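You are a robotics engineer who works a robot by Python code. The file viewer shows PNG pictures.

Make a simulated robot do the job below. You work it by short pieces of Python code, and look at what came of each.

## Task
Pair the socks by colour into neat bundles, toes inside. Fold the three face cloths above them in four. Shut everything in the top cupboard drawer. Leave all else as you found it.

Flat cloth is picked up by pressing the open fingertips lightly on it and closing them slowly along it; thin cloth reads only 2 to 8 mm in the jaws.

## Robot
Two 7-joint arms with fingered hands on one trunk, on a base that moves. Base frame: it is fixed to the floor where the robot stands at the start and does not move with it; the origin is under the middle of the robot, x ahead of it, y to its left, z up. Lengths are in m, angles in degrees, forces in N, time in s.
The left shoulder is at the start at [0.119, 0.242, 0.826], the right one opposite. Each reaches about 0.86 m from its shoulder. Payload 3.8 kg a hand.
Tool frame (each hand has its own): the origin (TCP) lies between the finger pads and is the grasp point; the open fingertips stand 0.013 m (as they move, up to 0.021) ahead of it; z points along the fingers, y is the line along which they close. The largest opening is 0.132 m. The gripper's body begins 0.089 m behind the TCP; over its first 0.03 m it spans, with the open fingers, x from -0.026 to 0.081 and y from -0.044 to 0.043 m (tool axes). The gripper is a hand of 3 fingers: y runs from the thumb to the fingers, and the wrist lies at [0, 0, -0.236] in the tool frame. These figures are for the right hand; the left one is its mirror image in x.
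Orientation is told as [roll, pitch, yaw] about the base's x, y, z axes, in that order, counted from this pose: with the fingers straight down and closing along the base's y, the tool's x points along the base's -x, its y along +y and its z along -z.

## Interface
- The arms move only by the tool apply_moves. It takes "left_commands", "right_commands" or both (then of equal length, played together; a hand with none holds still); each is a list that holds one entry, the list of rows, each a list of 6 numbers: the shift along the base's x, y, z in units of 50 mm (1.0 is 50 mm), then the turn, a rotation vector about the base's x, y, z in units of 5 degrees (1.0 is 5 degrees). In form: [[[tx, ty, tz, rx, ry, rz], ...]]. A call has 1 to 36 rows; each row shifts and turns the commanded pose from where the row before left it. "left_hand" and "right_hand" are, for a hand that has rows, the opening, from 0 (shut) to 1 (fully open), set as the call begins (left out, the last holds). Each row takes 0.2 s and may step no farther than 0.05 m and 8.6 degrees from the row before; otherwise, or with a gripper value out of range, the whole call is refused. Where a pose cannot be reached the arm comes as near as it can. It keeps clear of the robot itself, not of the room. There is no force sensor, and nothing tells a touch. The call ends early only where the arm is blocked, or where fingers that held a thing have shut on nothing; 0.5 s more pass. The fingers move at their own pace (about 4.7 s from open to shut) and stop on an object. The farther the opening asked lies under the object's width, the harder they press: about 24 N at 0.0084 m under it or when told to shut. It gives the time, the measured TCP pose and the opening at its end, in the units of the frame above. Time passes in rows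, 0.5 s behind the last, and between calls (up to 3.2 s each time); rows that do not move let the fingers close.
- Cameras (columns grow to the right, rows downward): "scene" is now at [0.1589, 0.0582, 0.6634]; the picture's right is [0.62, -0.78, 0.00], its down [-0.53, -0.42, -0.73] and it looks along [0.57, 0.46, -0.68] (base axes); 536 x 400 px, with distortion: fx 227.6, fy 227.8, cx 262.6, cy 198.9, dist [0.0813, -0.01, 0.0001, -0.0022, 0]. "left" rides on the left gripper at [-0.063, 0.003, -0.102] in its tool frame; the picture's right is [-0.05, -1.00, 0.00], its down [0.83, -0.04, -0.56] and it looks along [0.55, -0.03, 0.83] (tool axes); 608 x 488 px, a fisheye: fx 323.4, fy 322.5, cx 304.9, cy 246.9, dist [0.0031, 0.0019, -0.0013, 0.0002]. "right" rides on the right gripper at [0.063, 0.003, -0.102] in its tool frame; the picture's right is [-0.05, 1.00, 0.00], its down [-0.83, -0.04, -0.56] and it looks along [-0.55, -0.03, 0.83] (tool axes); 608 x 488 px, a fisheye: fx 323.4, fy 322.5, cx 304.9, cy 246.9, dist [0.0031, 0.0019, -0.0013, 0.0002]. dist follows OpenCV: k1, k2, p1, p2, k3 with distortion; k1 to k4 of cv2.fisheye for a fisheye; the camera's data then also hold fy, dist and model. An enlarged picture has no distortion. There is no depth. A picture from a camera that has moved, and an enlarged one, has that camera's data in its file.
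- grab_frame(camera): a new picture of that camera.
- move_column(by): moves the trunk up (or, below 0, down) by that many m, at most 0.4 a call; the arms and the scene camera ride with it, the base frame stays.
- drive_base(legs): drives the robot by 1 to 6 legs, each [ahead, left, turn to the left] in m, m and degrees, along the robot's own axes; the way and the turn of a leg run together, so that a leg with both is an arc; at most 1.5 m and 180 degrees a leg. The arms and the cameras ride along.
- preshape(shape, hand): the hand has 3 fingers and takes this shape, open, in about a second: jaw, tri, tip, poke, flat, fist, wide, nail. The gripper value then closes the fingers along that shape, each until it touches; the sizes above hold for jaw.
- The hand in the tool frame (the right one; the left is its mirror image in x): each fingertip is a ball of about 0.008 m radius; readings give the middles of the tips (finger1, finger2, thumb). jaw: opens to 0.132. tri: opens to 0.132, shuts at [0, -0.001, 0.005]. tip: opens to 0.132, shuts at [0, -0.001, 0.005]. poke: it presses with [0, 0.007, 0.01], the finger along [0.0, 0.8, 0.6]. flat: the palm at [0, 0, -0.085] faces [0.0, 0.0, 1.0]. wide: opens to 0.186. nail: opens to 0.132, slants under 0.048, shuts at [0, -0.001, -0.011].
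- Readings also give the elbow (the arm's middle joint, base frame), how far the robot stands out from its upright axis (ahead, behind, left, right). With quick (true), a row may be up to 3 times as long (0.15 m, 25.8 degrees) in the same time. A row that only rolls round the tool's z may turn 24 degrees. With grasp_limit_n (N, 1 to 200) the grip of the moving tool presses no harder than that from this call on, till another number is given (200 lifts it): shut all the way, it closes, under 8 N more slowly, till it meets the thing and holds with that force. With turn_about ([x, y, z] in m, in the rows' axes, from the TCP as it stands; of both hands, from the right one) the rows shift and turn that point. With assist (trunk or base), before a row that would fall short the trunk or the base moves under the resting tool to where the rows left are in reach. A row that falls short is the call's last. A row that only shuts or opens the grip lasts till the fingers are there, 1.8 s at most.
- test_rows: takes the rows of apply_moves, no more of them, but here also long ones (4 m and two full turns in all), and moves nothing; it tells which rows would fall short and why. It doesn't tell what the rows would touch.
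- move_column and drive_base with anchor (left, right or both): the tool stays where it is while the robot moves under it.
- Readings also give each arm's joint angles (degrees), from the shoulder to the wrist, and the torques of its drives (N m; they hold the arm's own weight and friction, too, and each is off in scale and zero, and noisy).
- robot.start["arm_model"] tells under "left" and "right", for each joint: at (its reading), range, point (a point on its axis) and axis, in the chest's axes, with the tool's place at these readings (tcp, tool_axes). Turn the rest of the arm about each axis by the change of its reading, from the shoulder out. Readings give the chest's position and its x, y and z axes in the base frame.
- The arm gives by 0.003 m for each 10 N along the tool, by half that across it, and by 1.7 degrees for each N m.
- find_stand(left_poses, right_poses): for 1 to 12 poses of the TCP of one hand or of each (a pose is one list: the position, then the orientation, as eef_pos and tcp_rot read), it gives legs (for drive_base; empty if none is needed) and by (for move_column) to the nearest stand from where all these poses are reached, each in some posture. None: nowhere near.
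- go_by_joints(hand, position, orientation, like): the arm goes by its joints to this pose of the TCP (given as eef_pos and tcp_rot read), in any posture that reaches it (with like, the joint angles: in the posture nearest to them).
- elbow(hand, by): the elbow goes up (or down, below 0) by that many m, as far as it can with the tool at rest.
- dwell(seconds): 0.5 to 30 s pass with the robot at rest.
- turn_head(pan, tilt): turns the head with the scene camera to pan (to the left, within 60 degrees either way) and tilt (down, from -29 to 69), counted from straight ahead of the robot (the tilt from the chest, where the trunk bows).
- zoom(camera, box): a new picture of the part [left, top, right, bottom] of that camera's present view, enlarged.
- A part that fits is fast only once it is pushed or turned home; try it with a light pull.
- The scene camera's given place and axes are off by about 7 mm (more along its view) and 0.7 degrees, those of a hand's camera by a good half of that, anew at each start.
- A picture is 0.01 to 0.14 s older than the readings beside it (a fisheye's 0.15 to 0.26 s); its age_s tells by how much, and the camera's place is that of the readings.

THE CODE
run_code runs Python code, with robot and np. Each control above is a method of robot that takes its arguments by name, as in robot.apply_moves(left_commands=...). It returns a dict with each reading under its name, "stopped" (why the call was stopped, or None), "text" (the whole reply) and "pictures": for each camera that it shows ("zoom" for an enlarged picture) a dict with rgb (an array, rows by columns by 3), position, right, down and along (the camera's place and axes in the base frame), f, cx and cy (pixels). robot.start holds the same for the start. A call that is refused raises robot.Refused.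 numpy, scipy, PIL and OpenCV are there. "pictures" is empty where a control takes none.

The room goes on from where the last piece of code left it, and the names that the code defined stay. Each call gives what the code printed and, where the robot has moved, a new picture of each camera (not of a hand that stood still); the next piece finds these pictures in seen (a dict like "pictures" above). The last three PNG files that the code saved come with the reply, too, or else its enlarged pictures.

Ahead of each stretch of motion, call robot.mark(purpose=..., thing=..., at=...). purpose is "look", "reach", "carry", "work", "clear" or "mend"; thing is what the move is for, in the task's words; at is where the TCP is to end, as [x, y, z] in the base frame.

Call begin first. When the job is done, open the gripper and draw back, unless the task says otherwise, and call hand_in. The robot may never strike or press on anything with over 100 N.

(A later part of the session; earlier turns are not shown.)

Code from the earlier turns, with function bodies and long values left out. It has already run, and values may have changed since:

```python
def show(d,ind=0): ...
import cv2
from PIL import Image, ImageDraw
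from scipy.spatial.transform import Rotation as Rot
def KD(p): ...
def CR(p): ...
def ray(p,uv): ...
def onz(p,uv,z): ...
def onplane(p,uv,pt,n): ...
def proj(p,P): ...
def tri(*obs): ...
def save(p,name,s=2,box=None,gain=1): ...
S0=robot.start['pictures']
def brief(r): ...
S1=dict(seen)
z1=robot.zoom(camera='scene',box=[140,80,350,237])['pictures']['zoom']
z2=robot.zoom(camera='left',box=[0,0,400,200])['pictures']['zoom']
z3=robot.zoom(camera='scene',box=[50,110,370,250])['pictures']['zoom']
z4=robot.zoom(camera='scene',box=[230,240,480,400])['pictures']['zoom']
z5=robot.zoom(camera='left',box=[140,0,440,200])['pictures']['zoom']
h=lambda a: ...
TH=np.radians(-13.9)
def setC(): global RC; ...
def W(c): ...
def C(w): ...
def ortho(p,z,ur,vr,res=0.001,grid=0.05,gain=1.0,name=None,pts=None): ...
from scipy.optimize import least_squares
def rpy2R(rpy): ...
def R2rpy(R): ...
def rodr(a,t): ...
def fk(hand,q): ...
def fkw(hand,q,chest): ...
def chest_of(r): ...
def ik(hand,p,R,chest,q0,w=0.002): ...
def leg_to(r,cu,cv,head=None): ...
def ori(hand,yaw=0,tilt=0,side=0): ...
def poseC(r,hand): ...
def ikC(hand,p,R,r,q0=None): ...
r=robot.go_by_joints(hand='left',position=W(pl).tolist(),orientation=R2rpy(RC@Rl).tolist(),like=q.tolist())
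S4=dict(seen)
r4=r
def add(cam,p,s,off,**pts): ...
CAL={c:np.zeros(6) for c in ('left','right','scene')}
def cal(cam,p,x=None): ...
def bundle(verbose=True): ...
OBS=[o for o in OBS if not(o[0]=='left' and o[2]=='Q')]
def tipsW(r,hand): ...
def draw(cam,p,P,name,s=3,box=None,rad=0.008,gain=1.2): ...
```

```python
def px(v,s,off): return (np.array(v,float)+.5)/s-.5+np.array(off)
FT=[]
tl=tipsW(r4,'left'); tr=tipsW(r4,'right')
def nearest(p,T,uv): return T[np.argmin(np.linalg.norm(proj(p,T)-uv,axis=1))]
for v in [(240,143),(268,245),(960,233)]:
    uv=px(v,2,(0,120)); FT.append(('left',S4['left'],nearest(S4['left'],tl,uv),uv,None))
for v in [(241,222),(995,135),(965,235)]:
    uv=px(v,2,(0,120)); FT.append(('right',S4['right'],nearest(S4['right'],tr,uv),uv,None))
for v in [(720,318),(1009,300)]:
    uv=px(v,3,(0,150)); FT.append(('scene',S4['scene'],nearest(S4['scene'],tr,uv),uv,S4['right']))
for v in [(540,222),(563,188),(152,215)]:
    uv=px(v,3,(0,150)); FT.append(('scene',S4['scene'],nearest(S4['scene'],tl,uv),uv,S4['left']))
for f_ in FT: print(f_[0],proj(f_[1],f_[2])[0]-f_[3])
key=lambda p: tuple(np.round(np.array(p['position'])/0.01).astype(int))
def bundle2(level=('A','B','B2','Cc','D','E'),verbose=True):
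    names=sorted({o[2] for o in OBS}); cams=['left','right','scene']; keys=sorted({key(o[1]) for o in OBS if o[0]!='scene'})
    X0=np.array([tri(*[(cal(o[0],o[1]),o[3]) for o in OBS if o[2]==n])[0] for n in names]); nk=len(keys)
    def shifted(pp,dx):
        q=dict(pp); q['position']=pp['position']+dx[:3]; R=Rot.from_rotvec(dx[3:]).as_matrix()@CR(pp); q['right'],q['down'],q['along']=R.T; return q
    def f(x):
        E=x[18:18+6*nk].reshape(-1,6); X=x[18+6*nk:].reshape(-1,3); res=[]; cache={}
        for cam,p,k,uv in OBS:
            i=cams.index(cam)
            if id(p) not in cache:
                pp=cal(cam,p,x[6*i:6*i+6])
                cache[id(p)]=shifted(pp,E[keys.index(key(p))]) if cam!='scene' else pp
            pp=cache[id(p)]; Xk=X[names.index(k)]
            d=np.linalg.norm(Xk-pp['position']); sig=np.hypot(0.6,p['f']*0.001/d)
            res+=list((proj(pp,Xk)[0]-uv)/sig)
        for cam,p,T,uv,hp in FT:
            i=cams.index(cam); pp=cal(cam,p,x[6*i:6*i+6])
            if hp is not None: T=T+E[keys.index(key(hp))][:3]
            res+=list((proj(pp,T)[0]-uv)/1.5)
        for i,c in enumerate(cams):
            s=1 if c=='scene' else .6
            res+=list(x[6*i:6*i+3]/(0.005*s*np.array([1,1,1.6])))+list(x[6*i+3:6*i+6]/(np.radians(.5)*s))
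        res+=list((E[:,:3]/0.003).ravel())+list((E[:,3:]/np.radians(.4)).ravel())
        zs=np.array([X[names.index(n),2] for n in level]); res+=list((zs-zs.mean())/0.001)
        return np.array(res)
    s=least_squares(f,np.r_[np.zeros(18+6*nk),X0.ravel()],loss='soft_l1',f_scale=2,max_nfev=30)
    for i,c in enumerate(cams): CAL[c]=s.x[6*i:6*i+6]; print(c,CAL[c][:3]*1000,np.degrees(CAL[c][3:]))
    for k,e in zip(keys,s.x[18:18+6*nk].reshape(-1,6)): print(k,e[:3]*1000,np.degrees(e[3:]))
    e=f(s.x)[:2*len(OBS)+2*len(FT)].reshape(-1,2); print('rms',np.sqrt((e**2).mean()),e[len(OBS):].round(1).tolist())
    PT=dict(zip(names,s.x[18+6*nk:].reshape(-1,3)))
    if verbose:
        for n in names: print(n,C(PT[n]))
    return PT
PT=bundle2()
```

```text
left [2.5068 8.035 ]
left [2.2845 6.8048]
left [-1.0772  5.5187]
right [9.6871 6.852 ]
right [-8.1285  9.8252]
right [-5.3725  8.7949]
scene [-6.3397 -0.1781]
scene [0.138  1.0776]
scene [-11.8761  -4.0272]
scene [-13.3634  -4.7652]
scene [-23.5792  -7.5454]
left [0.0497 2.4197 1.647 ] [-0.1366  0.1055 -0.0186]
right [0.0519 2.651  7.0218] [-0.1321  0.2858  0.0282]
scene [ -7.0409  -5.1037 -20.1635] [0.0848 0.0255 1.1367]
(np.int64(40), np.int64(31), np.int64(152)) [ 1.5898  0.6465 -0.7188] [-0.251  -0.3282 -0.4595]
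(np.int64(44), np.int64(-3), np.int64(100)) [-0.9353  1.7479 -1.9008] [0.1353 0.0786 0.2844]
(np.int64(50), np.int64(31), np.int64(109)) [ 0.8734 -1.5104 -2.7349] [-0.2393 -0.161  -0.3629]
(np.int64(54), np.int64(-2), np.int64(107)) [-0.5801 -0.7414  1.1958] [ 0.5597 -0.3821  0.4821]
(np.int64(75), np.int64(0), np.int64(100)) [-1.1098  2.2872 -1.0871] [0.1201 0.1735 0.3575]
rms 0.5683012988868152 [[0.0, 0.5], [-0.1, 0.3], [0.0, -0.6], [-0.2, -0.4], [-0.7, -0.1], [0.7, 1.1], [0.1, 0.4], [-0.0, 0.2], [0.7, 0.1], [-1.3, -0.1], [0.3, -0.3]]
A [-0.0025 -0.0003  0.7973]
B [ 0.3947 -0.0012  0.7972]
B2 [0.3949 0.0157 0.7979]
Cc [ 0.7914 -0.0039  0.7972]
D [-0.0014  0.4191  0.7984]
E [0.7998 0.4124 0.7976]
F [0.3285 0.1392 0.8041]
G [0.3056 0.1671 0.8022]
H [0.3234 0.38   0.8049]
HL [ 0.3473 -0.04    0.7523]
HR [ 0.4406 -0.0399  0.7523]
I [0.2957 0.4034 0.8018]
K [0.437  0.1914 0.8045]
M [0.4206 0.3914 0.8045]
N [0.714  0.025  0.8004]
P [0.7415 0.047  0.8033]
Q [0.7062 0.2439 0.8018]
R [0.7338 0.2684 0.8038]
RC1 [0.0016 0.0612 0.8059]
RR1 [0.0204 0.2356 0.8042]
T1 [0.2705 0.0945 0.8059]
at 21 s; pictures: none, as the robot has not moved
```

```python
from scipy.interpolate import PchipInterpolator
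ZT=0.798
def triC(*obs):
    X,e=tri(*[(cal(c,p),uv) for c,p,uv in obs]); return C(X).round(4),e
zs=robot.zoom(camera='scene',box=[45,30,285,130])['pictures']['zoom']; save(zs,'a.png',2,gain=1.2)
print('grey top L',triC(('left',z2,h((561,833))),('scene',z3,h((205,275)))))
print('grey low L',triC(('left',z2,h((746,844))),('scene',z3,h((214,521)))))
print('grey top R',triC(('left',z2,h((535,135))),('scene',z3,h((570,318)))))
print('teal low L',triC(('left',z2,h((773,343))),('scene',z3,h((622,486)))),triC(('left',z2,h((731,298))),('scene',z3,h((613,475)))))
print('mount',triC(('left',z2,h((463,893))),('scene',z3,h((72,312)))))
def orthoc(cam,p,z,ur,vr,res=0.001,grid=0.05,gain=1.0,name=None,pts=None): return ortho(cal(cam,p),z,ur,vr,res,grid,gain,name,pts)
a=orthoc('scene',S4['scene'],ZT+.005,(-0.05,0.85),(-0.05,0.47),0.0008,0.05,1.2)
b=orthoc('right',S4['right'],ZT+.005,(-0.05,0.85),(-0.05,0.47),0.0008,0.05,1.0)
Image.fromarray(np.vstack([a,b])).save('b.png')

CMD={}
def sync(hand=None):
    for hd in ([hand] if hand else ['left','right']): CMD[hd]=poseC(r,hd)
def spline(hand,wps):
    """wps: (row, p, R or None); flowing path from the commanded pose"""
    p0,R0_=CMD[hand]; ts=[0]; P=[p0]; V=[np.zeros(3)]; Rl=R0_
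    Rs=[R0_]
    for t,p,R in wps:
        ts.append(t); P.append(P[-1] if p is None else np.array(p,float)); Rs.append(Rs[-1] if R is None else R)
    # cumulative turn angle as the eased parameter
    ang=np.r_[0,np.cumsum([np.linalg.norm(Rot.from_matrix(b@a.T).as_rotvec())+1e-9 for a,b in zip(Rs,Rs[1:])])]
    T=np.arange(1,ts[-1]+1); tt=np.r_[-1,ts,ts[-1]+1]
    pp=PchipInterpolator(tt,np.array([P[0]]+P+[P[-1]]))(T); aa=PchipInterpolator(tt,np.r_[0,ang,ang[-1]])(T)
    out=[]
    for t,p,a in zip(T,pp,aa):
        i=min(np.searchsorted(ts,t,'left')-1,len(ts)-2); s=np.clip((a-ang[i])/(ang[i+1]-ang[i]),0,1)
        out.append((p,Rot.from_rotvec(s*Rot.from_matrix(Rs[i+1]@Rs[i].T).as_rotvec()).as_matrix()@Rs[i]))
    return out
def torows(hand,path):
    p0,Ra=CMD[hand]; rows=[]
    for p,R in path:
        rows.append(np.r_[RC@(p-p0)/0.05,np.degrees(RC@Rot.from_matrix(R@Ra.T).as_rotvec())/5].tolist()); p0,Ra=p,R
    return rows
def plan(L=None,R=None):
    paths={}
    if L is not None: paths['left']=spline('left',L)
    if R is not None: paths['right']=spline('right',R)
    n=max(len(v) for v in paths.values())
    for v in paths.values(): v+= [v[-1]]*(n-len(v))
    return paths
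def check(L=None,R=None):
    paths=plan(L,R); kw={k+'_commands':[torows(k,v)] for k,v in paths.items()}
    for k,v in kw.items():
        a=np.array(v[0]); print(k,len(a),'max step %.3f m %.1f deg'%(np.linalg.norm(a[:,:3],axis=1).max()*.05,np.linalg.norm(a[:,3:],axis=1).max()*5))
    print(robot.test_rows(**kw)['text'])
def state():
    for hd in ('left','right'):
        p,R=poseC(r,hd); c=CMD.get(hd,(p,R))
        print(hd,'C',p.round(4),'off mm',((p-c[0])*1000).round(1),'deg',np.degrees(Rot.from_matrix(R@c[1].T).as_rotvec()).round(1),'open',r[hd+'_opening'],'q',np.round(r[hd+'_joint angles']).astype(int).tolist())
        print('   tips',C(tipsW(r,hd)).round(4).tolist(),'tq',r[hd+'_joint torques'])
    print('t',r['clock'],'stopped',r['stopped'])
def go(L=None,R=None,lo=None,ro=None,quiet=False,**extra):
    global r
    paths=plan(L,R); kw={k+'_commands':[torows(k,v)] for k,v in paths.items()}
    if lo is not None: kw['left_hand']=float(np.clip(lo/0.132,0,1))
    if ro is not None: kw['right_hand']=float(np.clip(ro/0.132,0,1))
    r=robot.apply_moves(**kw,**extra)
    for k,v in paths.items(): CMD[k]=v[-1]
    if not quiet or r['stopped']: state()
    if r['stopped']: print(r['text']); sync(); raise RuntimeError('stopped: '+str(r['stopped']))
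    return r
def mark(purpose,thing,p): robot.mark(purpose=purpose,thing=thing,at=W(p).round(4).tolist())
sync(); state()
```

```text
grey top L (array([-0.0099,  0.3671,  1.2376]), [0.0035, 0.0035])
grey low L (array([-0.0113,  0.3453,  1.0958]), [0.0034, 0.0034])
grey top R (array([0.2315, 0.3649, 1.236 ]), [0.0056, 0.0056])
teal low L (array([0.2706, 0.3499, 1.1045]), [0.0026, 0.0026]) (array([0.2761, 0.3694, 1.1132]), [0.0024, 0.0024])
mount (array([-0.0664,  0.4366,  1.2207]), [0.0027, 0.0027])
left C [ 0.2695 -0.0701  0.9798] off mm [0. 0. 0.] deg [0. 0. 0.] open 0.1318 q [67, 53, -44, 112, 74, -104, -25]
   tips [[0.344, -0.0809, 0.9728], [0.3427, -0.0576, 0.9775], [0.1949, -0.0693, 0.9759]] tq [14.15, 6.25, 5.82, 1.75, -0.08, -0.01, 0.04]
right C [ 0.4802 -0.0185  0.8975] off mm [0. 0. 0.] deg [0. 0. 0.] open 0.1318 q [78, 26, -58, 75, 71, -97, -29]
   tips [[0.4055, -0.03, 0.8924], [0.4056, -0.006, 0.892], [0.555, -0.02, 0.894]] tq [10.78, 6.68, 4.18, 1.7, -0.02, -0.08, -0.53]
t 21.1 stopped None
at 21 s; pictures: a.png, b.png
```

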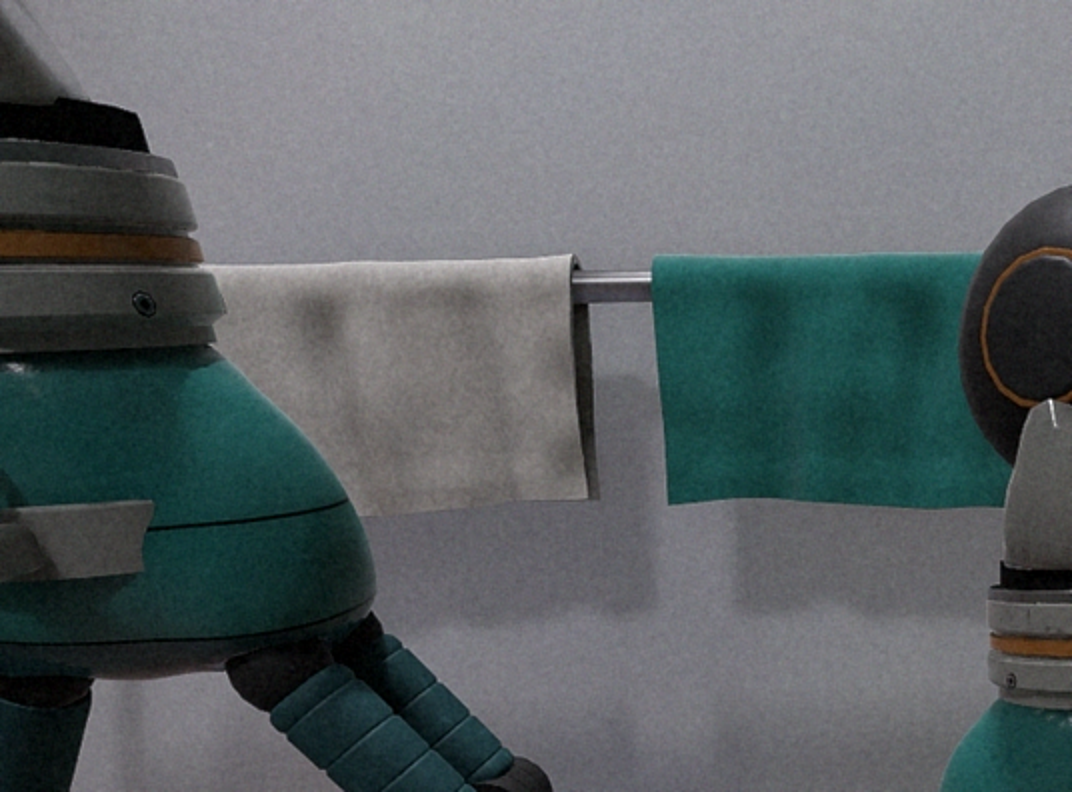

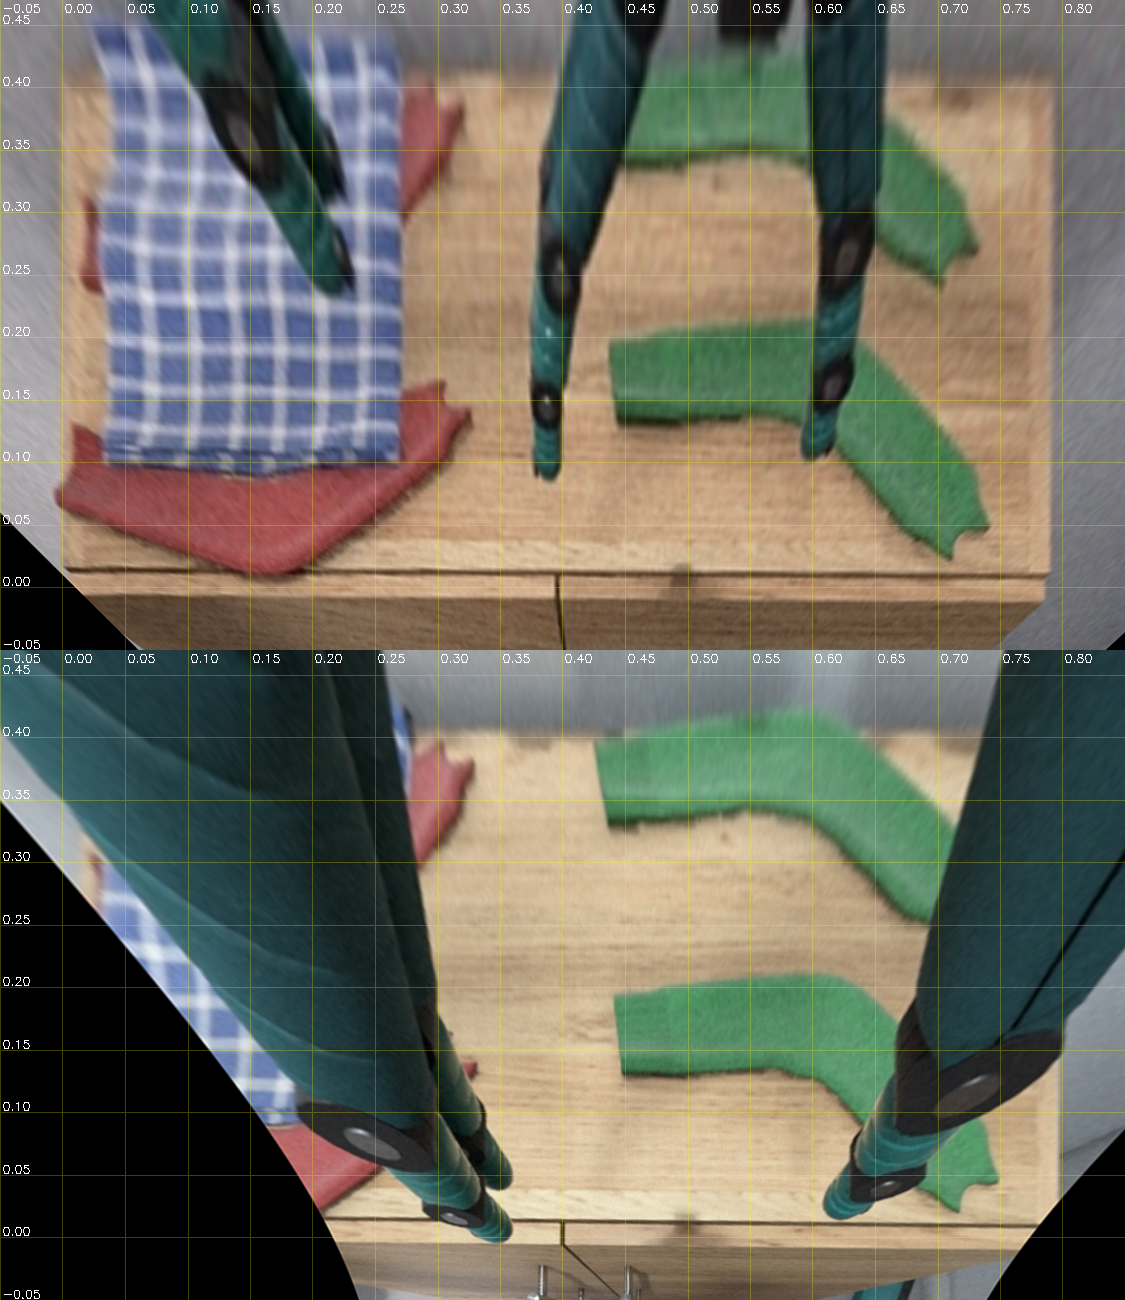

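```python
mark('reach','green socks',[0.56,0.26,0.9])
r=robot.drive_base(legs=[leg_to(r,0.53,-0.24)]); print(C(r['robot x, y, heading'][:2]+[0]),r['robot x, y, heading'],r['stopped'])
r=robot.turn_head(pan=0,tilt=32); sync(); state()
for hd,p,R in [('left',[0.465,0.365,0.81],ori('left',8,15)),('right',[0.695,0.29,0.81],ori('right',-45,0)),('right',[0.70,0.07,0.81],ori('right',-45,0)),('left',[0.48,0.165,0.81],ori('left',4,15))]:
    print(hd,ikC(hd,p,R,r,r[hd+'_joint angles']))
```

```text
[ 0.4639 -0.4709  0.    ] [0.6432, -0.3746, 76.0] stopped in leg 1: the robot was blocked (the scanner: something stands in the base's way); the commanded pose is now the measured one
left C [ 0.2864 -0.0151  0.98  ] off mm [0. 0. 0.] deg [0. 0. 0.] open 0.1318 q [67, 53, -44, 112, 74, -104, -25]
   tips [[0.3609, -0.0258, 0.973], [0.3596, -0.0025, 0.9777], [0.2118, -0.0145, 0.9761]] tq [13.94, 6.06, 5.72, 1.56, -0.09, 0.06, 0.0]
right C [0.4964 0.0366 0.898 ] off mm [0. 0. 0.] deg [0. 0. 0.] open 0.1318 q [78, 26, -58, 75, 71, -97, -29]
   tips [[0.4218, 0.0251, 0.8929], [0.4218, 0.0491, 0.8925], [0.5713, 0.0351, 0.8945]] tq [10.36, 6.05, 4.62, 0.86, -0.07, -0.09, -0.56]
t 26.4 stopped None
left (array([ 86.229 ,   3.744 , -70.4887,  10.9486,  73.658 , -48.9683,
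       -55.1864]), np.float64(0.12949371592251463), np.float64(14.368435594673958))
right (array([ 82.3438,  19.7038, -61.4635,  10.8227,  76.121 , -67.3467,
       -38.6321]), np.float64(0.08244703926884046), np.float64(11.335664823638544))
right (array([ 61.7593,  42.6005, -52.0663,  71.7708,  67.4667, -87.6509,
        -9.1618]), np.float64(2.4805165665168904e-06), np.float64(0.0005984309977487898))
left (array([ 85.7765,  -3.4918, -60.2754,  11.7736,  61.3516, -64.4871,
       -52.3207]), np.float64(0.0013378532189449257), np.float64(0.17634725109272198))
at 26 s; pictures: scene, right, left
```

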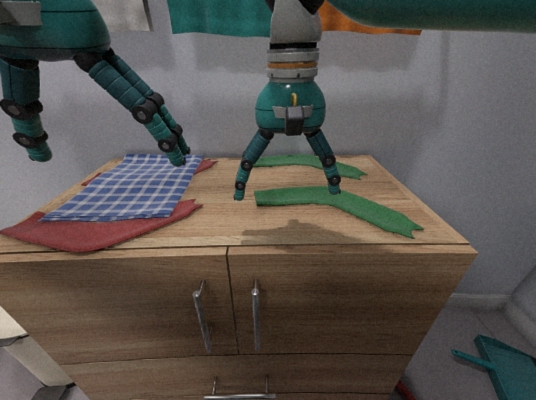

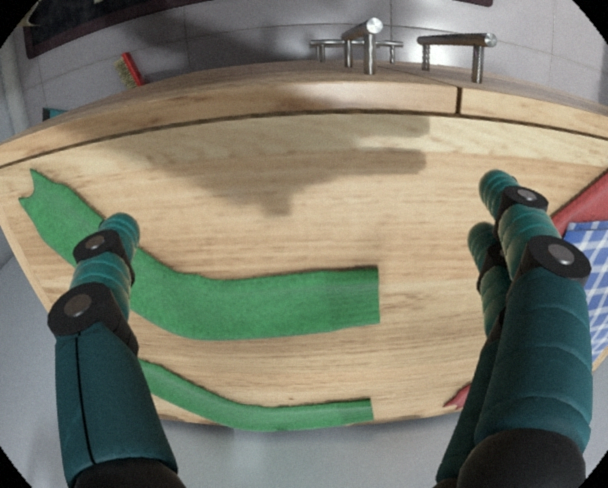

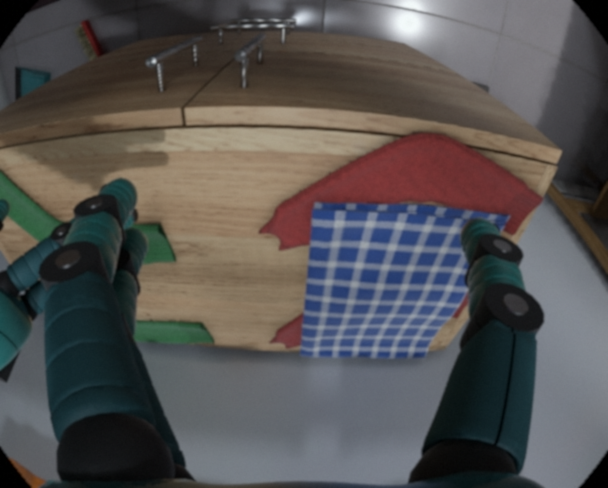

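```python
print(r['text'])
S5=dict(seen)
mark('look','floor in front of the cupboard',CMD['right'][0])
r=robot.turn_head(pan=-35,tilt=69)
orthoc('scene',r['pictures']['scene'],0,(-0.2,1.4),(-0.9,0.2),0.0015,0.1,1.8,'a.png',pts=[(0.464,-0.471)])
```

```text
clock: 26.4
left_eef_pos: [0.5804, 0.1105, 0.98]
left_tcp_rot: [0.1, 9.9, -103.7]
left_opening: 0.1318
left_shape: jaw
left_fingertips: [[-0.012, 0.0744, 0.0051], [0.0118, 0.0732, 0.0045], [0.0002, -0.0746, 0.0039]]
left_joint angles: [67.0, 52.7, -43.6, 112.0, 73.5, -103.7, -24.8]
left_joint torques: [13.94, 6.06, 5.72, 1.56, -0.09, 0.06, 0.0]
left_elbow: [0.2929, -0.0, 1.1261]
right_eef_pos: [0.7967, 0.1103, 0.898]
right_tcp_rot: [-0.5, -0.1, 75.6]
right_opening: 0.1318
right_shape: jaw
right_fingertips: [[0.0122, 0.0746, 0.0044], [-0.0118, 0.0748, 0.0049], [0.0009, -0.0748, 0.0042]]
right_joint angles: [77.5, 25.6, -57.9, 75.3, 70.9, -97.0, -29.2]
right_joint torques: [10.36, 6.05, 4.62, 0.86, -0.07, -0.09, -0.56]
right_elbow: [0.99, -0.1141, 1.1089]
trunk travel left (down, up): [-0.481, 0.0]
robot x, y, heading: [0.6432, -0.3746, 76.0]
stands out: [0.56, 0.28, 0.5, 0.35]
chest position: [0.6377, -0.3894, 1.1833]
chest axes: [[0.2395, 0.9632, -0.122], [-0.9705, 0.2413, 0.0], [0.0294, 0.1184, 0.9925]]
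head pan, tilt: [-0.1, 32.1]
Traceback (most recent call last):
  File "code18", line 5, in <module>
    orthoc('scene',r['pictures']['scene'],0,(-0.2,1.4),(-0.9,0.2),0.0015,0.1,1.8,'a.png',pts=[(0.464,-0.471)])
                   ~~~~~~~~~~~~~^^^^^^^^^
KeyError: 'scene'
at 28 s; pictures: scene
```

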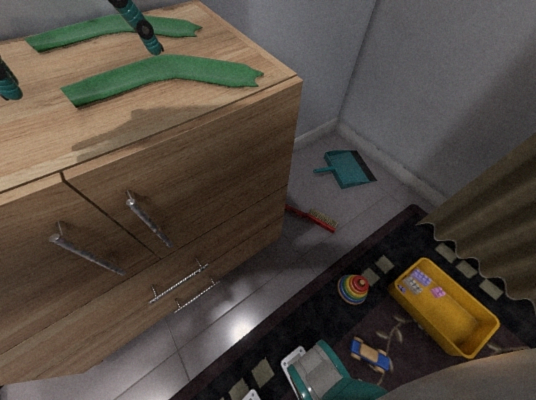

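```python
S6=dict(seen)
orthoc('scene',seen['scene'],0.01,(-0.2,1.4),(-0.9,0.2),0.0015,0.1,2.2,'a.png',pts=[(0.464,-0.471)])
save(robot.zoom(camera='scene',box=[200,260,420,400])['pictures']['zoom'],'b.png',2,gain=2)
def fs(Ls=None,Rs=None):
    kw={}
    if Ls: kw['left_poses']=[W(p).tolist()+R2rpy(RC@R).tolist() for p,R in Ls]
    if Rs: kw['right_poses']=[W(p).tolist()+R2rpy(RC@R).tolist() for p,R in Rs]
    return robot.find_stand(**kw)
print(fs([([0.465,0.365,0.81],ori('left',8,15))],[([0.695,0.29,0.81],ori('right',-45,0))])['text'])
```

```text
legs: None
by: None
at 28 s; pictures: scene, a.png, b.png
```

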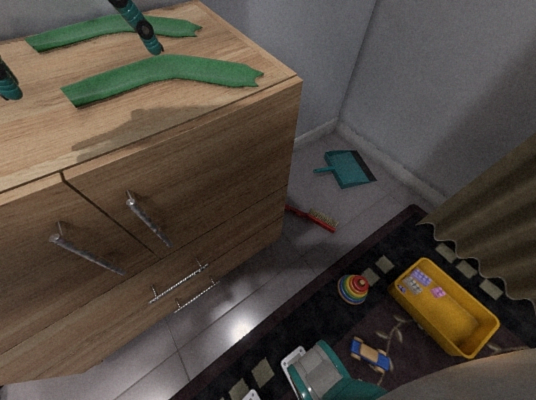

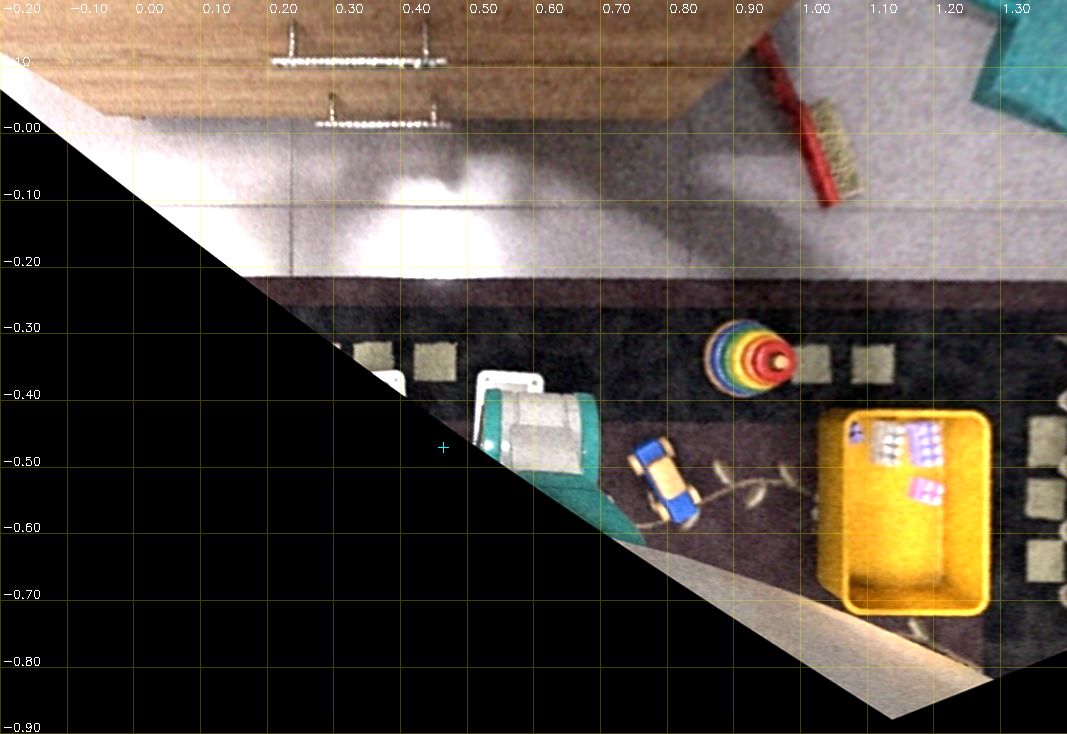

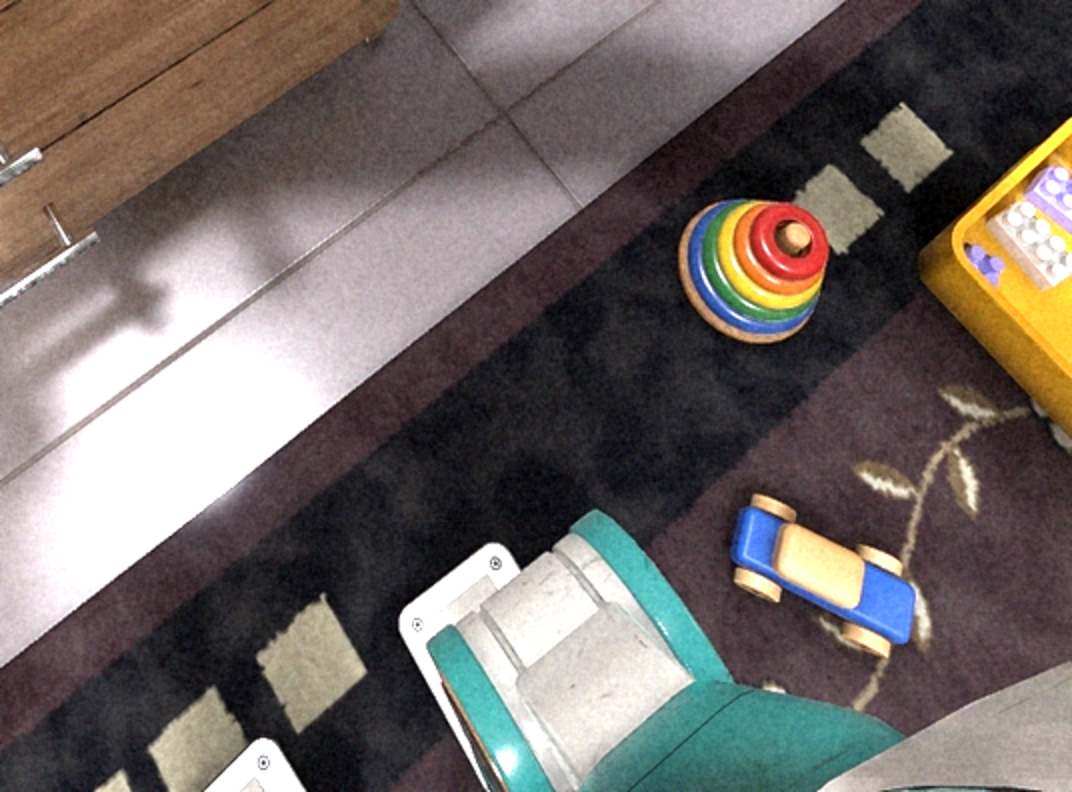

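```python
def standC(o):
    if o['legs'] is None: return None
    x,y,hd=r['robot x, y, heading']
    for a,l,t in o['legs']:
        th=np.radians(t); an=np.radians(hd)+th/2
        d=np.array([[np.cos(an),-np.sin(an)],[np.sin(an),np.cos(an)]])@np.array([a,l])*np.sinc(th/2/np.pi); x+=d[0]; y+=d[1]; hd+=t
    return C([x,y,0]).round(3),round(hd-np.degrees(TH),1),o['by'],o['legs']
for v in (0.15,0.2,0.25,0.3,0.35,0.4):
    for tl in (0,25):
        print(v,tl,standC(fs([([0.25,v,0.81],ori('left',0,tl))],[([0.6,v,0.81],ori('right',0,tl))])))
```

```text
0.15 0 (array([ 0.464, -0.471,  0.   ]), np.float64(89.9), -0.2, [])
0.15 25 (array([ 0.464, -0.471,  0.   ]), np.float64(89.9), -0.1, [])
0.2 0 (array([ 0.464, -0.471,  0.   ]), np.float64(89.9), -0.2, [])
0.2 25 (array([ 0.464, -0.471,  0.   ]), np.float64(89.9), -0.1, [])
0.25 0 None
0.25 25 (array([ 0.464, -0.471,  0.   ]), np.float64(89.9), -0.2, [])
0.3 0 None
0.3 25 (array([ 0.464, -0.471,  0.   ]), np.float64(89.9), -0.2, [])
0.35 0 None
0.35 25 None
0.4 0 None
0.4 25 None
at 28 s; pictures: scene
```

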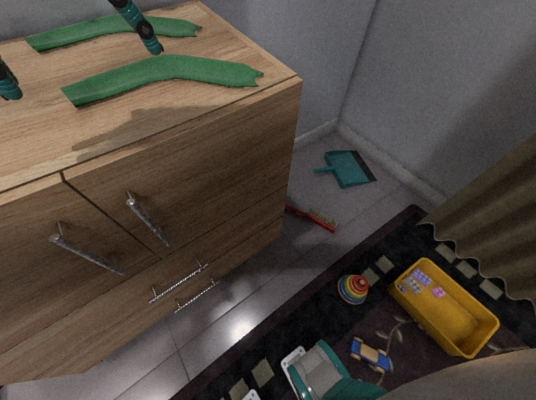

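```python
mark('reach','green socks',[0.48,0.25,0.9])
r=robot.drive_base(legs=[leg_to(r,0.445,-0.26)]); print(C(r['robot x, y, heading'][:2]+[0]),r['robot x, y, heading'],r['stopped'])
r=robot.turn_head(pan=-8,tilt=32); sync(); state()
```

```text
[ 0.4475 -0.2984  0.    ] [0.6687, -0.2032, 76.1] stopped in leg 1: the robot was blocked; the commanded pose is now the measured one
left C [0.2699 0.1541 0.9802] off mm [0. 0. 0.] deg [0. 0. 0.] open 0.1318 q [67, 53, -44, 112, 74, -104, -25]
   tips [[0.3443, 0.1435, 0.9732], [0.343, 0.1668, 0.9779], [0.1953, 0.1548, 0.9763]] tq [13.91, 6.02, 5.65, 1.62, -0.12, 0.09, -0.01]
right C [0.4799 0.2061 0.898 ] off mm [0. 0. 0.] deg [0. 0. 0.] open 0.1318 q [78, 26, -58, 75, 71, -97, -29]
   tips [[0.4053, 0.1946, 0.8929], [0.4053, 0.2186, 0.8925], [0.5548, 0.2046, 0.8944]] tq [10.03, 5.85, 4.43, 1.14, -0.04, 0.05, -0.5]
t 35.5 stopped None
at 36 s; pictures: scene, right, left
```

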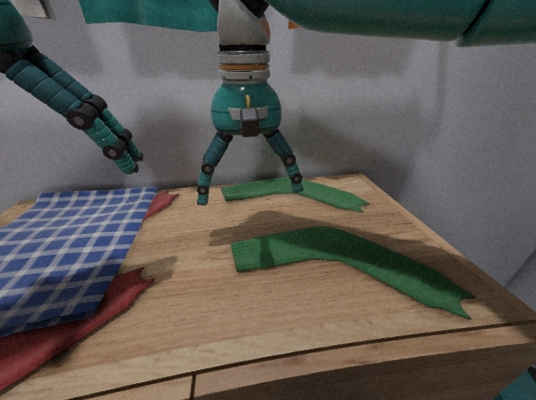

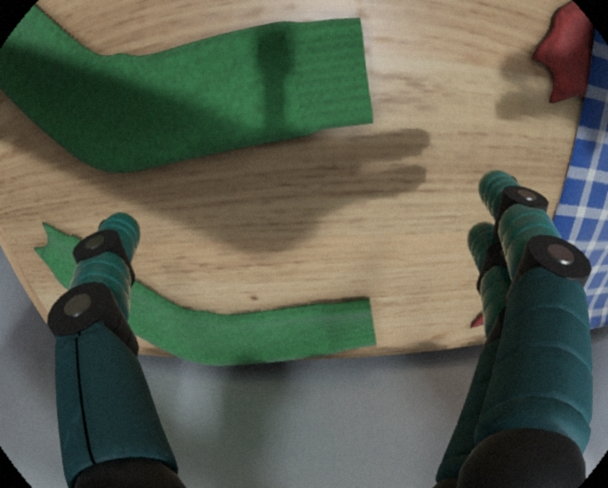

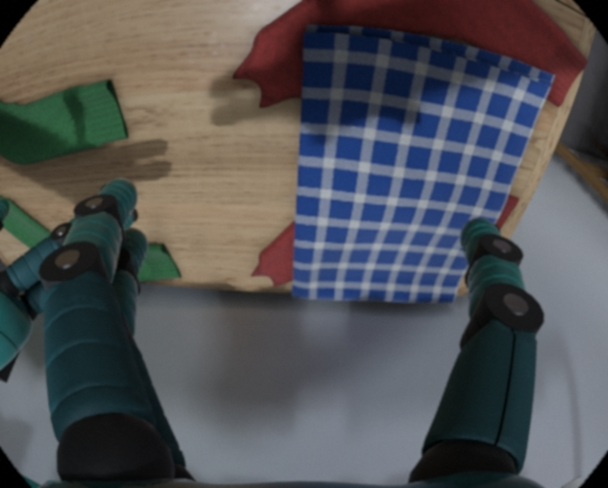

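```python
S7=dict(seen); r7=r
for hd,p,R in [('left',[0.465,0.365,0.81],ori('left',8,15)),('left',[0.465,0.365,0.81],ori('left',8,25)),('left',[0.465,0.365,0.81],ori('left',8,30,5)),('right',[0.695,0.29,0.81],ori('right',-45,0)),('right',[0.695,0.29,0.81],ori('right',-45,8,8)),('right',[0.70,0.07,0.81],ori('right',-45,0)),('left',[0.48,0.165,0.81],ori('left',4,15))]:
    q,e,ea=ikC(hd,p,R,r,r[hd+'_joint angles']); print(hd,q.round(),round(e,4),round(ea,1))
a=orthoc('right',S7['right'],ZT+.005,(0.2,0.85),(-0.02,0.45),0.0006,0.05,1.3,'a.png')
b=orthoc('left',S7['left'],ZT+.005,(-0.05,0.6),(-0.02,0.45),0.0006,0.05,1.3,'b.png')
c=orthoc('scene',S7['scene'],ZT+.005,(0.2,0.85),(-0.02,0.45),0.0006,0.05,1.5,'c.png')
```

```text
left [ 88.  -2. -79.  11.  81. -60. -49.] 0.0204 2.6
left [ 83.  -2. -62.  16.  54. -57. -42.] 0.0002 0.0
left [ 76.   9. -62.  41.  45. -57. -30.] 0.0 0.0
right [ 69.  36. -54.  51.  69. -84. -21.] 0.0 0.0
right [ 66.  39. -57.  65.  58. -83.  -9.] 0.0 0.0
right [ 42.  60. -47. 116.  66. -90.  12.] 0.0 0.0
left [ 66.  17. -64.  86.  46. -90. -11.] 0.0 0.0
at 36 s; pictures: a.png, b.png, c.png
```

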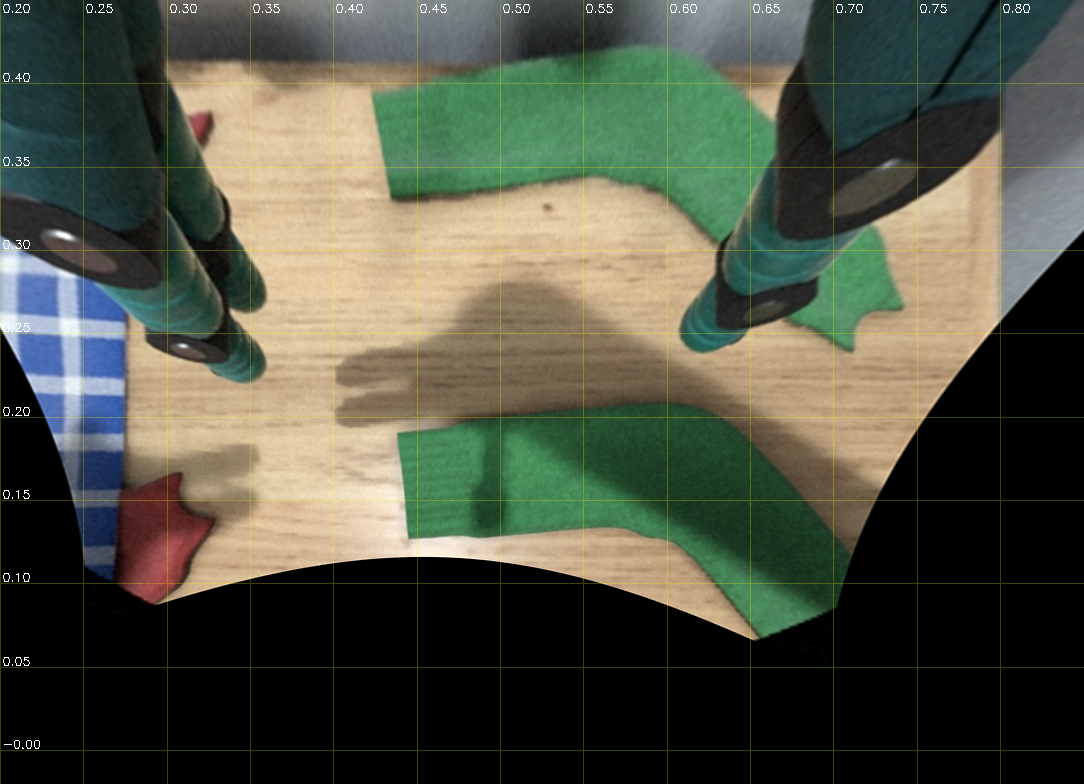

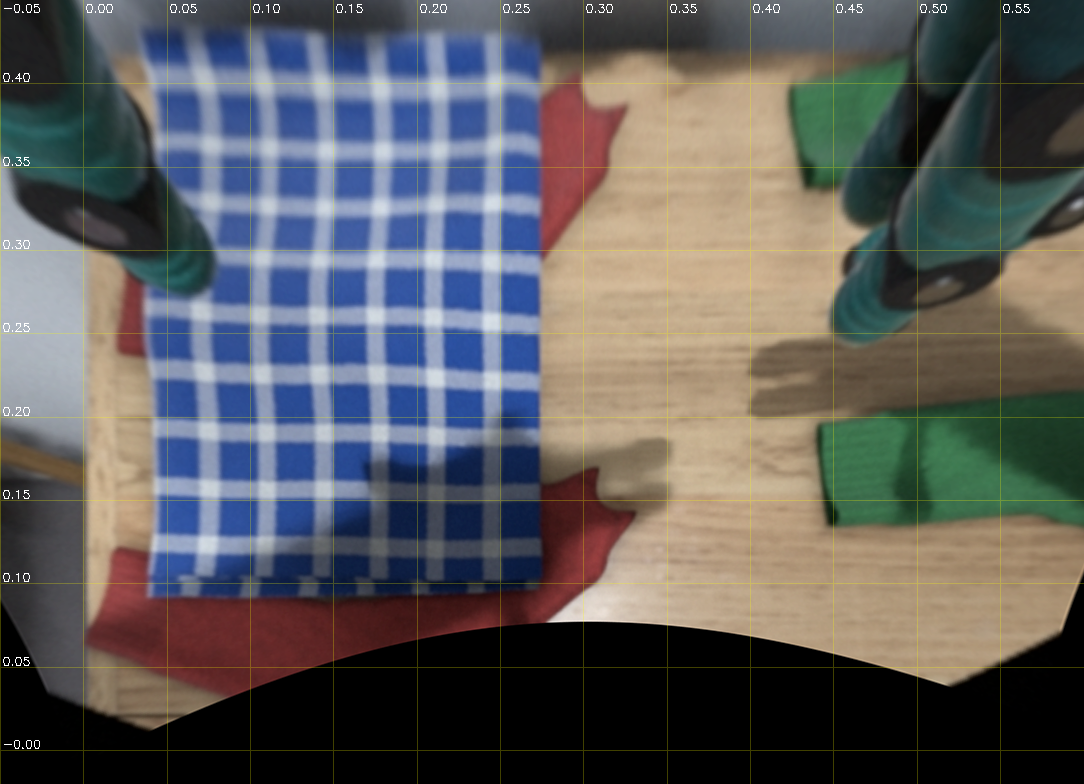

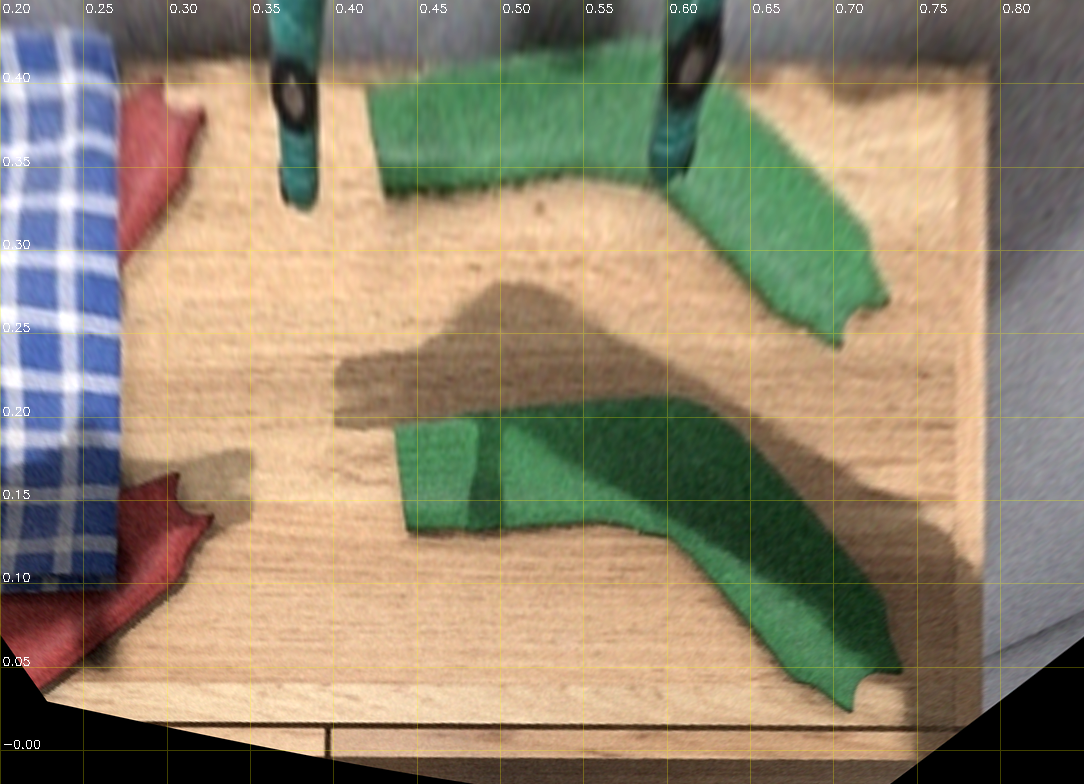

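```python
RL=ori('left',7,28,5); RR=ori('right',-45,0,0)
L=[(17,[0.457,0.345,0.86],RL)]; R=[(15,[0.693,0.287,0.86],RR)]
check(L,R)
mark('reach','rear green sock',[0.462,0.368,0.812])
go(L,R,lo=0.042,ro=0.042); print(r['left_fingertips'],r['right_fingertips'],r['trunk travel left (down, up)'])
```

```text
left_commands 17 max step 0.026 m 1.8 deg
right_commands 17 max step 0.023 m 4.4 deg
every row is in reach
left fingertips at the last pose, as now bent (base frame): [[0.905, 0.4, 0.86], [0.907, 0.421, 0.871], [0.76, 0.433, 0.846]]
right fingertips at the last pose, as now bent (base frame): [[1.0, 0.363, 0.854], [1.02, 0.376, 0.854], [1.087, 0.242, 0.856]]
left C [0.4573 0.345  0.8596] off mm [ 0.3 -0.  -0.4] deg [-0.2 -0.1 -0. ] open 0.0421 q [76, 16, -58, 57, 45, -69, -28]
   tips [[0.488, 0.3396, 0.8538], [0.4851, 0.3605, 0.8648], [0.4279, 0.3444, 0.8517]] tq [17.99, 4.35, 4.33, 3.62, -0.33, 0.29, 0.06]
right C [0.6932 0.2866 0.8594] off mm [ 0.2 -0.4 -0.6] deg [0.1 0.2 0.2] open 0.041 q [70, 39, -50, 58, 69, -91, -18]
   tips [[0.6641, 0.299, 0.8546], [0.6815, 0.3155, 0.8552], [0.7151, 0.2659, 0.8548]] tq [10.79, 7.84, 3.72, 1.5, 0.0, -0.07, -0.59]
t 39.2 stopped None
[[-0.0117, 0.029, 0.0052], [0.0121, 0.0295, 0.005], [0.0001, -0.0302, 0.0042]] [[0.0118, 0.0294, 0.0049], [-0.0122, 0.0287, 0.0043], [-0.0007, -0.0301, 0.0045]] [-0.481, 0.0]
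at 39 s; pictures: scene, right, left
```

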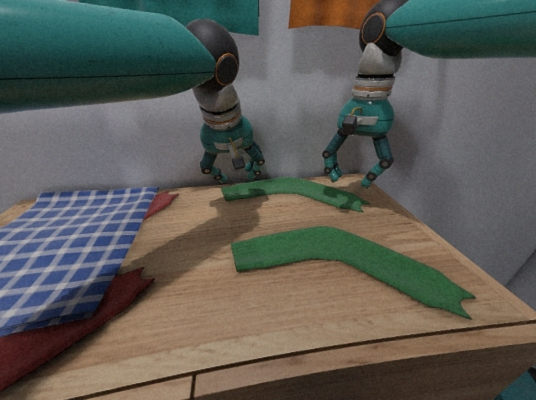

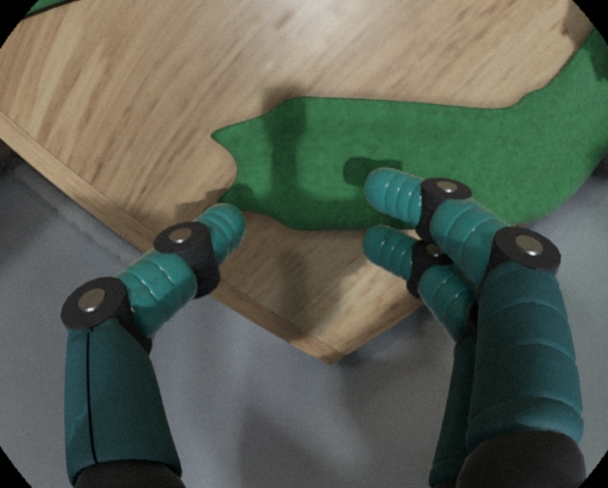

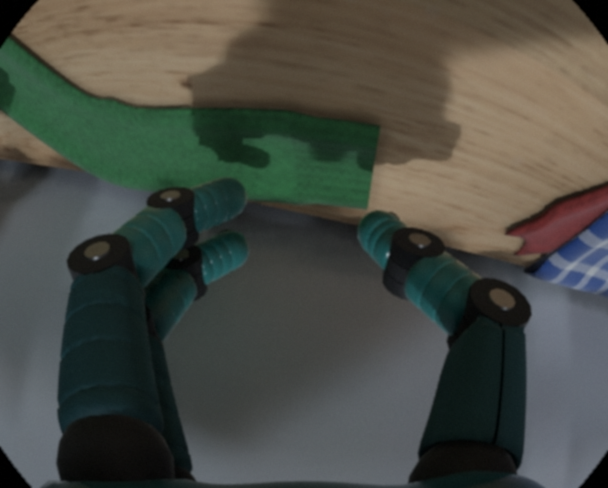

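```python
S8=dict(seen)
def planefit(ca,pa,cb,pb,ur,vr,zs=np.arange(0.785,0.815,0.002),res=0.001):
    out=[]
    for z in zs:
        ims=[]
        for c,p in ((ca,pa),(cb,pb)):
            g=orthoc(c,p,z,ur,vr,res,0).astype(np.float32).mean(2); g=np.log(g+5); g=cv2.GaussianBlur(g,(0,0),1)-cv2.GaussianBlur(g,(0,0),6); ims.append(g)
        m=8; cc=cv2.matchTemplate(ims[0],ims[1][m:-m,m:-m],cv2.TM_CCOEFF_NORMED); i,j=np.unravel_index(cc.argmax(),cc.shape)
        out.append((round(z,3),round(float(cc[m,m]),2),round(float(cc.max()),2),j-m,m-i))
    return out
print(triC(('right',S8['right'],(211,133)),('right',S7['right'],(44,222))),triC(('right',S8['right'],(216,202)),('right',S7['right'],(34,248))))
print(triC(('left',S8['left'],(367,208)),('left',S7['left'],(181,277))),triC(('left',S8['left'],(506,233)),('left',S7['left'],(252,275))))
def tipsAt(hand,p,R): return np.array(r[hand+'_fingertips'])@R.T+np.array(p)
pL=np.array([0.464,0.369,0.815]); pR=np.array([0.691,0.290,0.812])
tl=tipsAt('left',pL,RL); tr=tipsAt('right',pR,RR); print(tl,tr)
a=orthoc('left',S8['left'],ZT+.005,(0.35,0.6),(0.25,0.45),0.0004,0.05,1.8,pts=tl)
b=orthoc('right',S8['right'],ZT+.005,(0.58,0.83),(0.2,0.4),0.0004,0.05,1.1,pts=tr)
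Image.fromarray(np.hstack([a,b[:a.shape[0]]])).save('a.png')
```

```text
(array([0.7075, 0.2391, 0.8037]), [0.0003, 0.0003]) (array([0.735 , 0.2628, 0.8071]), [0.0005, 0.0005])
(array([0.4216, 0.3948, 0.8051]), [0.0008, 0.0008]) (array([0.3248, 0.3849, 0.8031]), [0.0005, 0.0005])
[[0.4947 0.3637 0.8092]
 [0.4918 0.3845 0.8202]
 [0.4346 0.3684 0.8071]] [[0.6619 0.3024 0.8071]
 [0.6793 0.3189 0.8077]
 [0.7128 0.2692 0.8075]]
at 39 s; pictures: a.png
```

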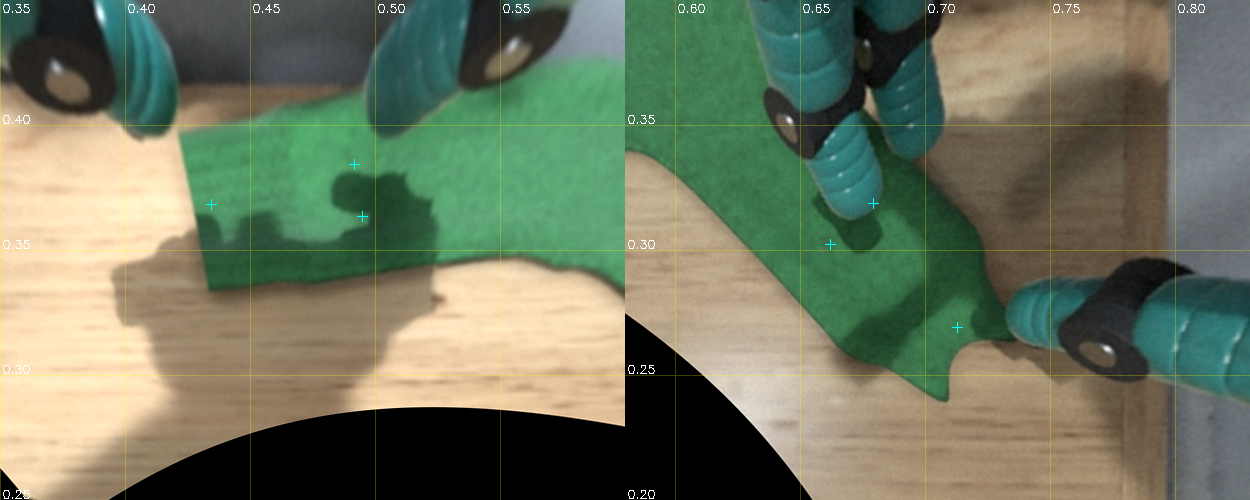

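```python
RL=ori('left',7,28,3)
pL=np.array([0.466,0.369,0.816]); pR=np.array([0.689,0.290,0.8125])
L=[(4,pL+[-0.001,-0.004,0.009],RL),(7,pL,RL)]; R=[(4,pR+[0,0,0.009],RR),(7,pR,RR)]
go(L,R); print(r['left_fingertips'],r['right_fingertips'])
```

```text
left C [0.4653 0.3681 0.8178] off mm [-0.7 -0.9  1.8] deg [ 0.   0.1 -0. ] open 0.0425 q [78, 5, -58, 32, 45, -59, -36]
   tips [[0.4958, 0.363, 0.8109], [0.4931, 0.3838, 0.8221], [0.4356, 0.3673, 0.811]] tq [15.53, 2.08, 2.13, 2.42, 0.21, 0.21, 0.11]
right C [0.6879 0.2904 0.8156] off mm [-1.1  0.4  3.1] deg [ 0.1 -0.1 -0.1] open 0.0417 q [69, 35, -51, 51, 67, -86, -20]
   tips [[0.6592, 0.3024, 0.8093], [0.6762, 0.3191, 0.8103], [0.7096, 0.2695, 0.8111]] tq [7.87, 6.89, 2.09, 0.9, 0.05, -0.03, -0.45]
t 41.1 stopped None
[[-0.0117, 0.029, 0.0052], [0.0121, 0.0295, 0.005], [0.0001, -0.0302, 0.0042]] [[0.0118, 0.0288, 0.0063], [-0.012, 0.0286, 0.0053], [-0.0007, -0.0301, 0.0045]]
at 41 s; pictures: scene, right, left
```

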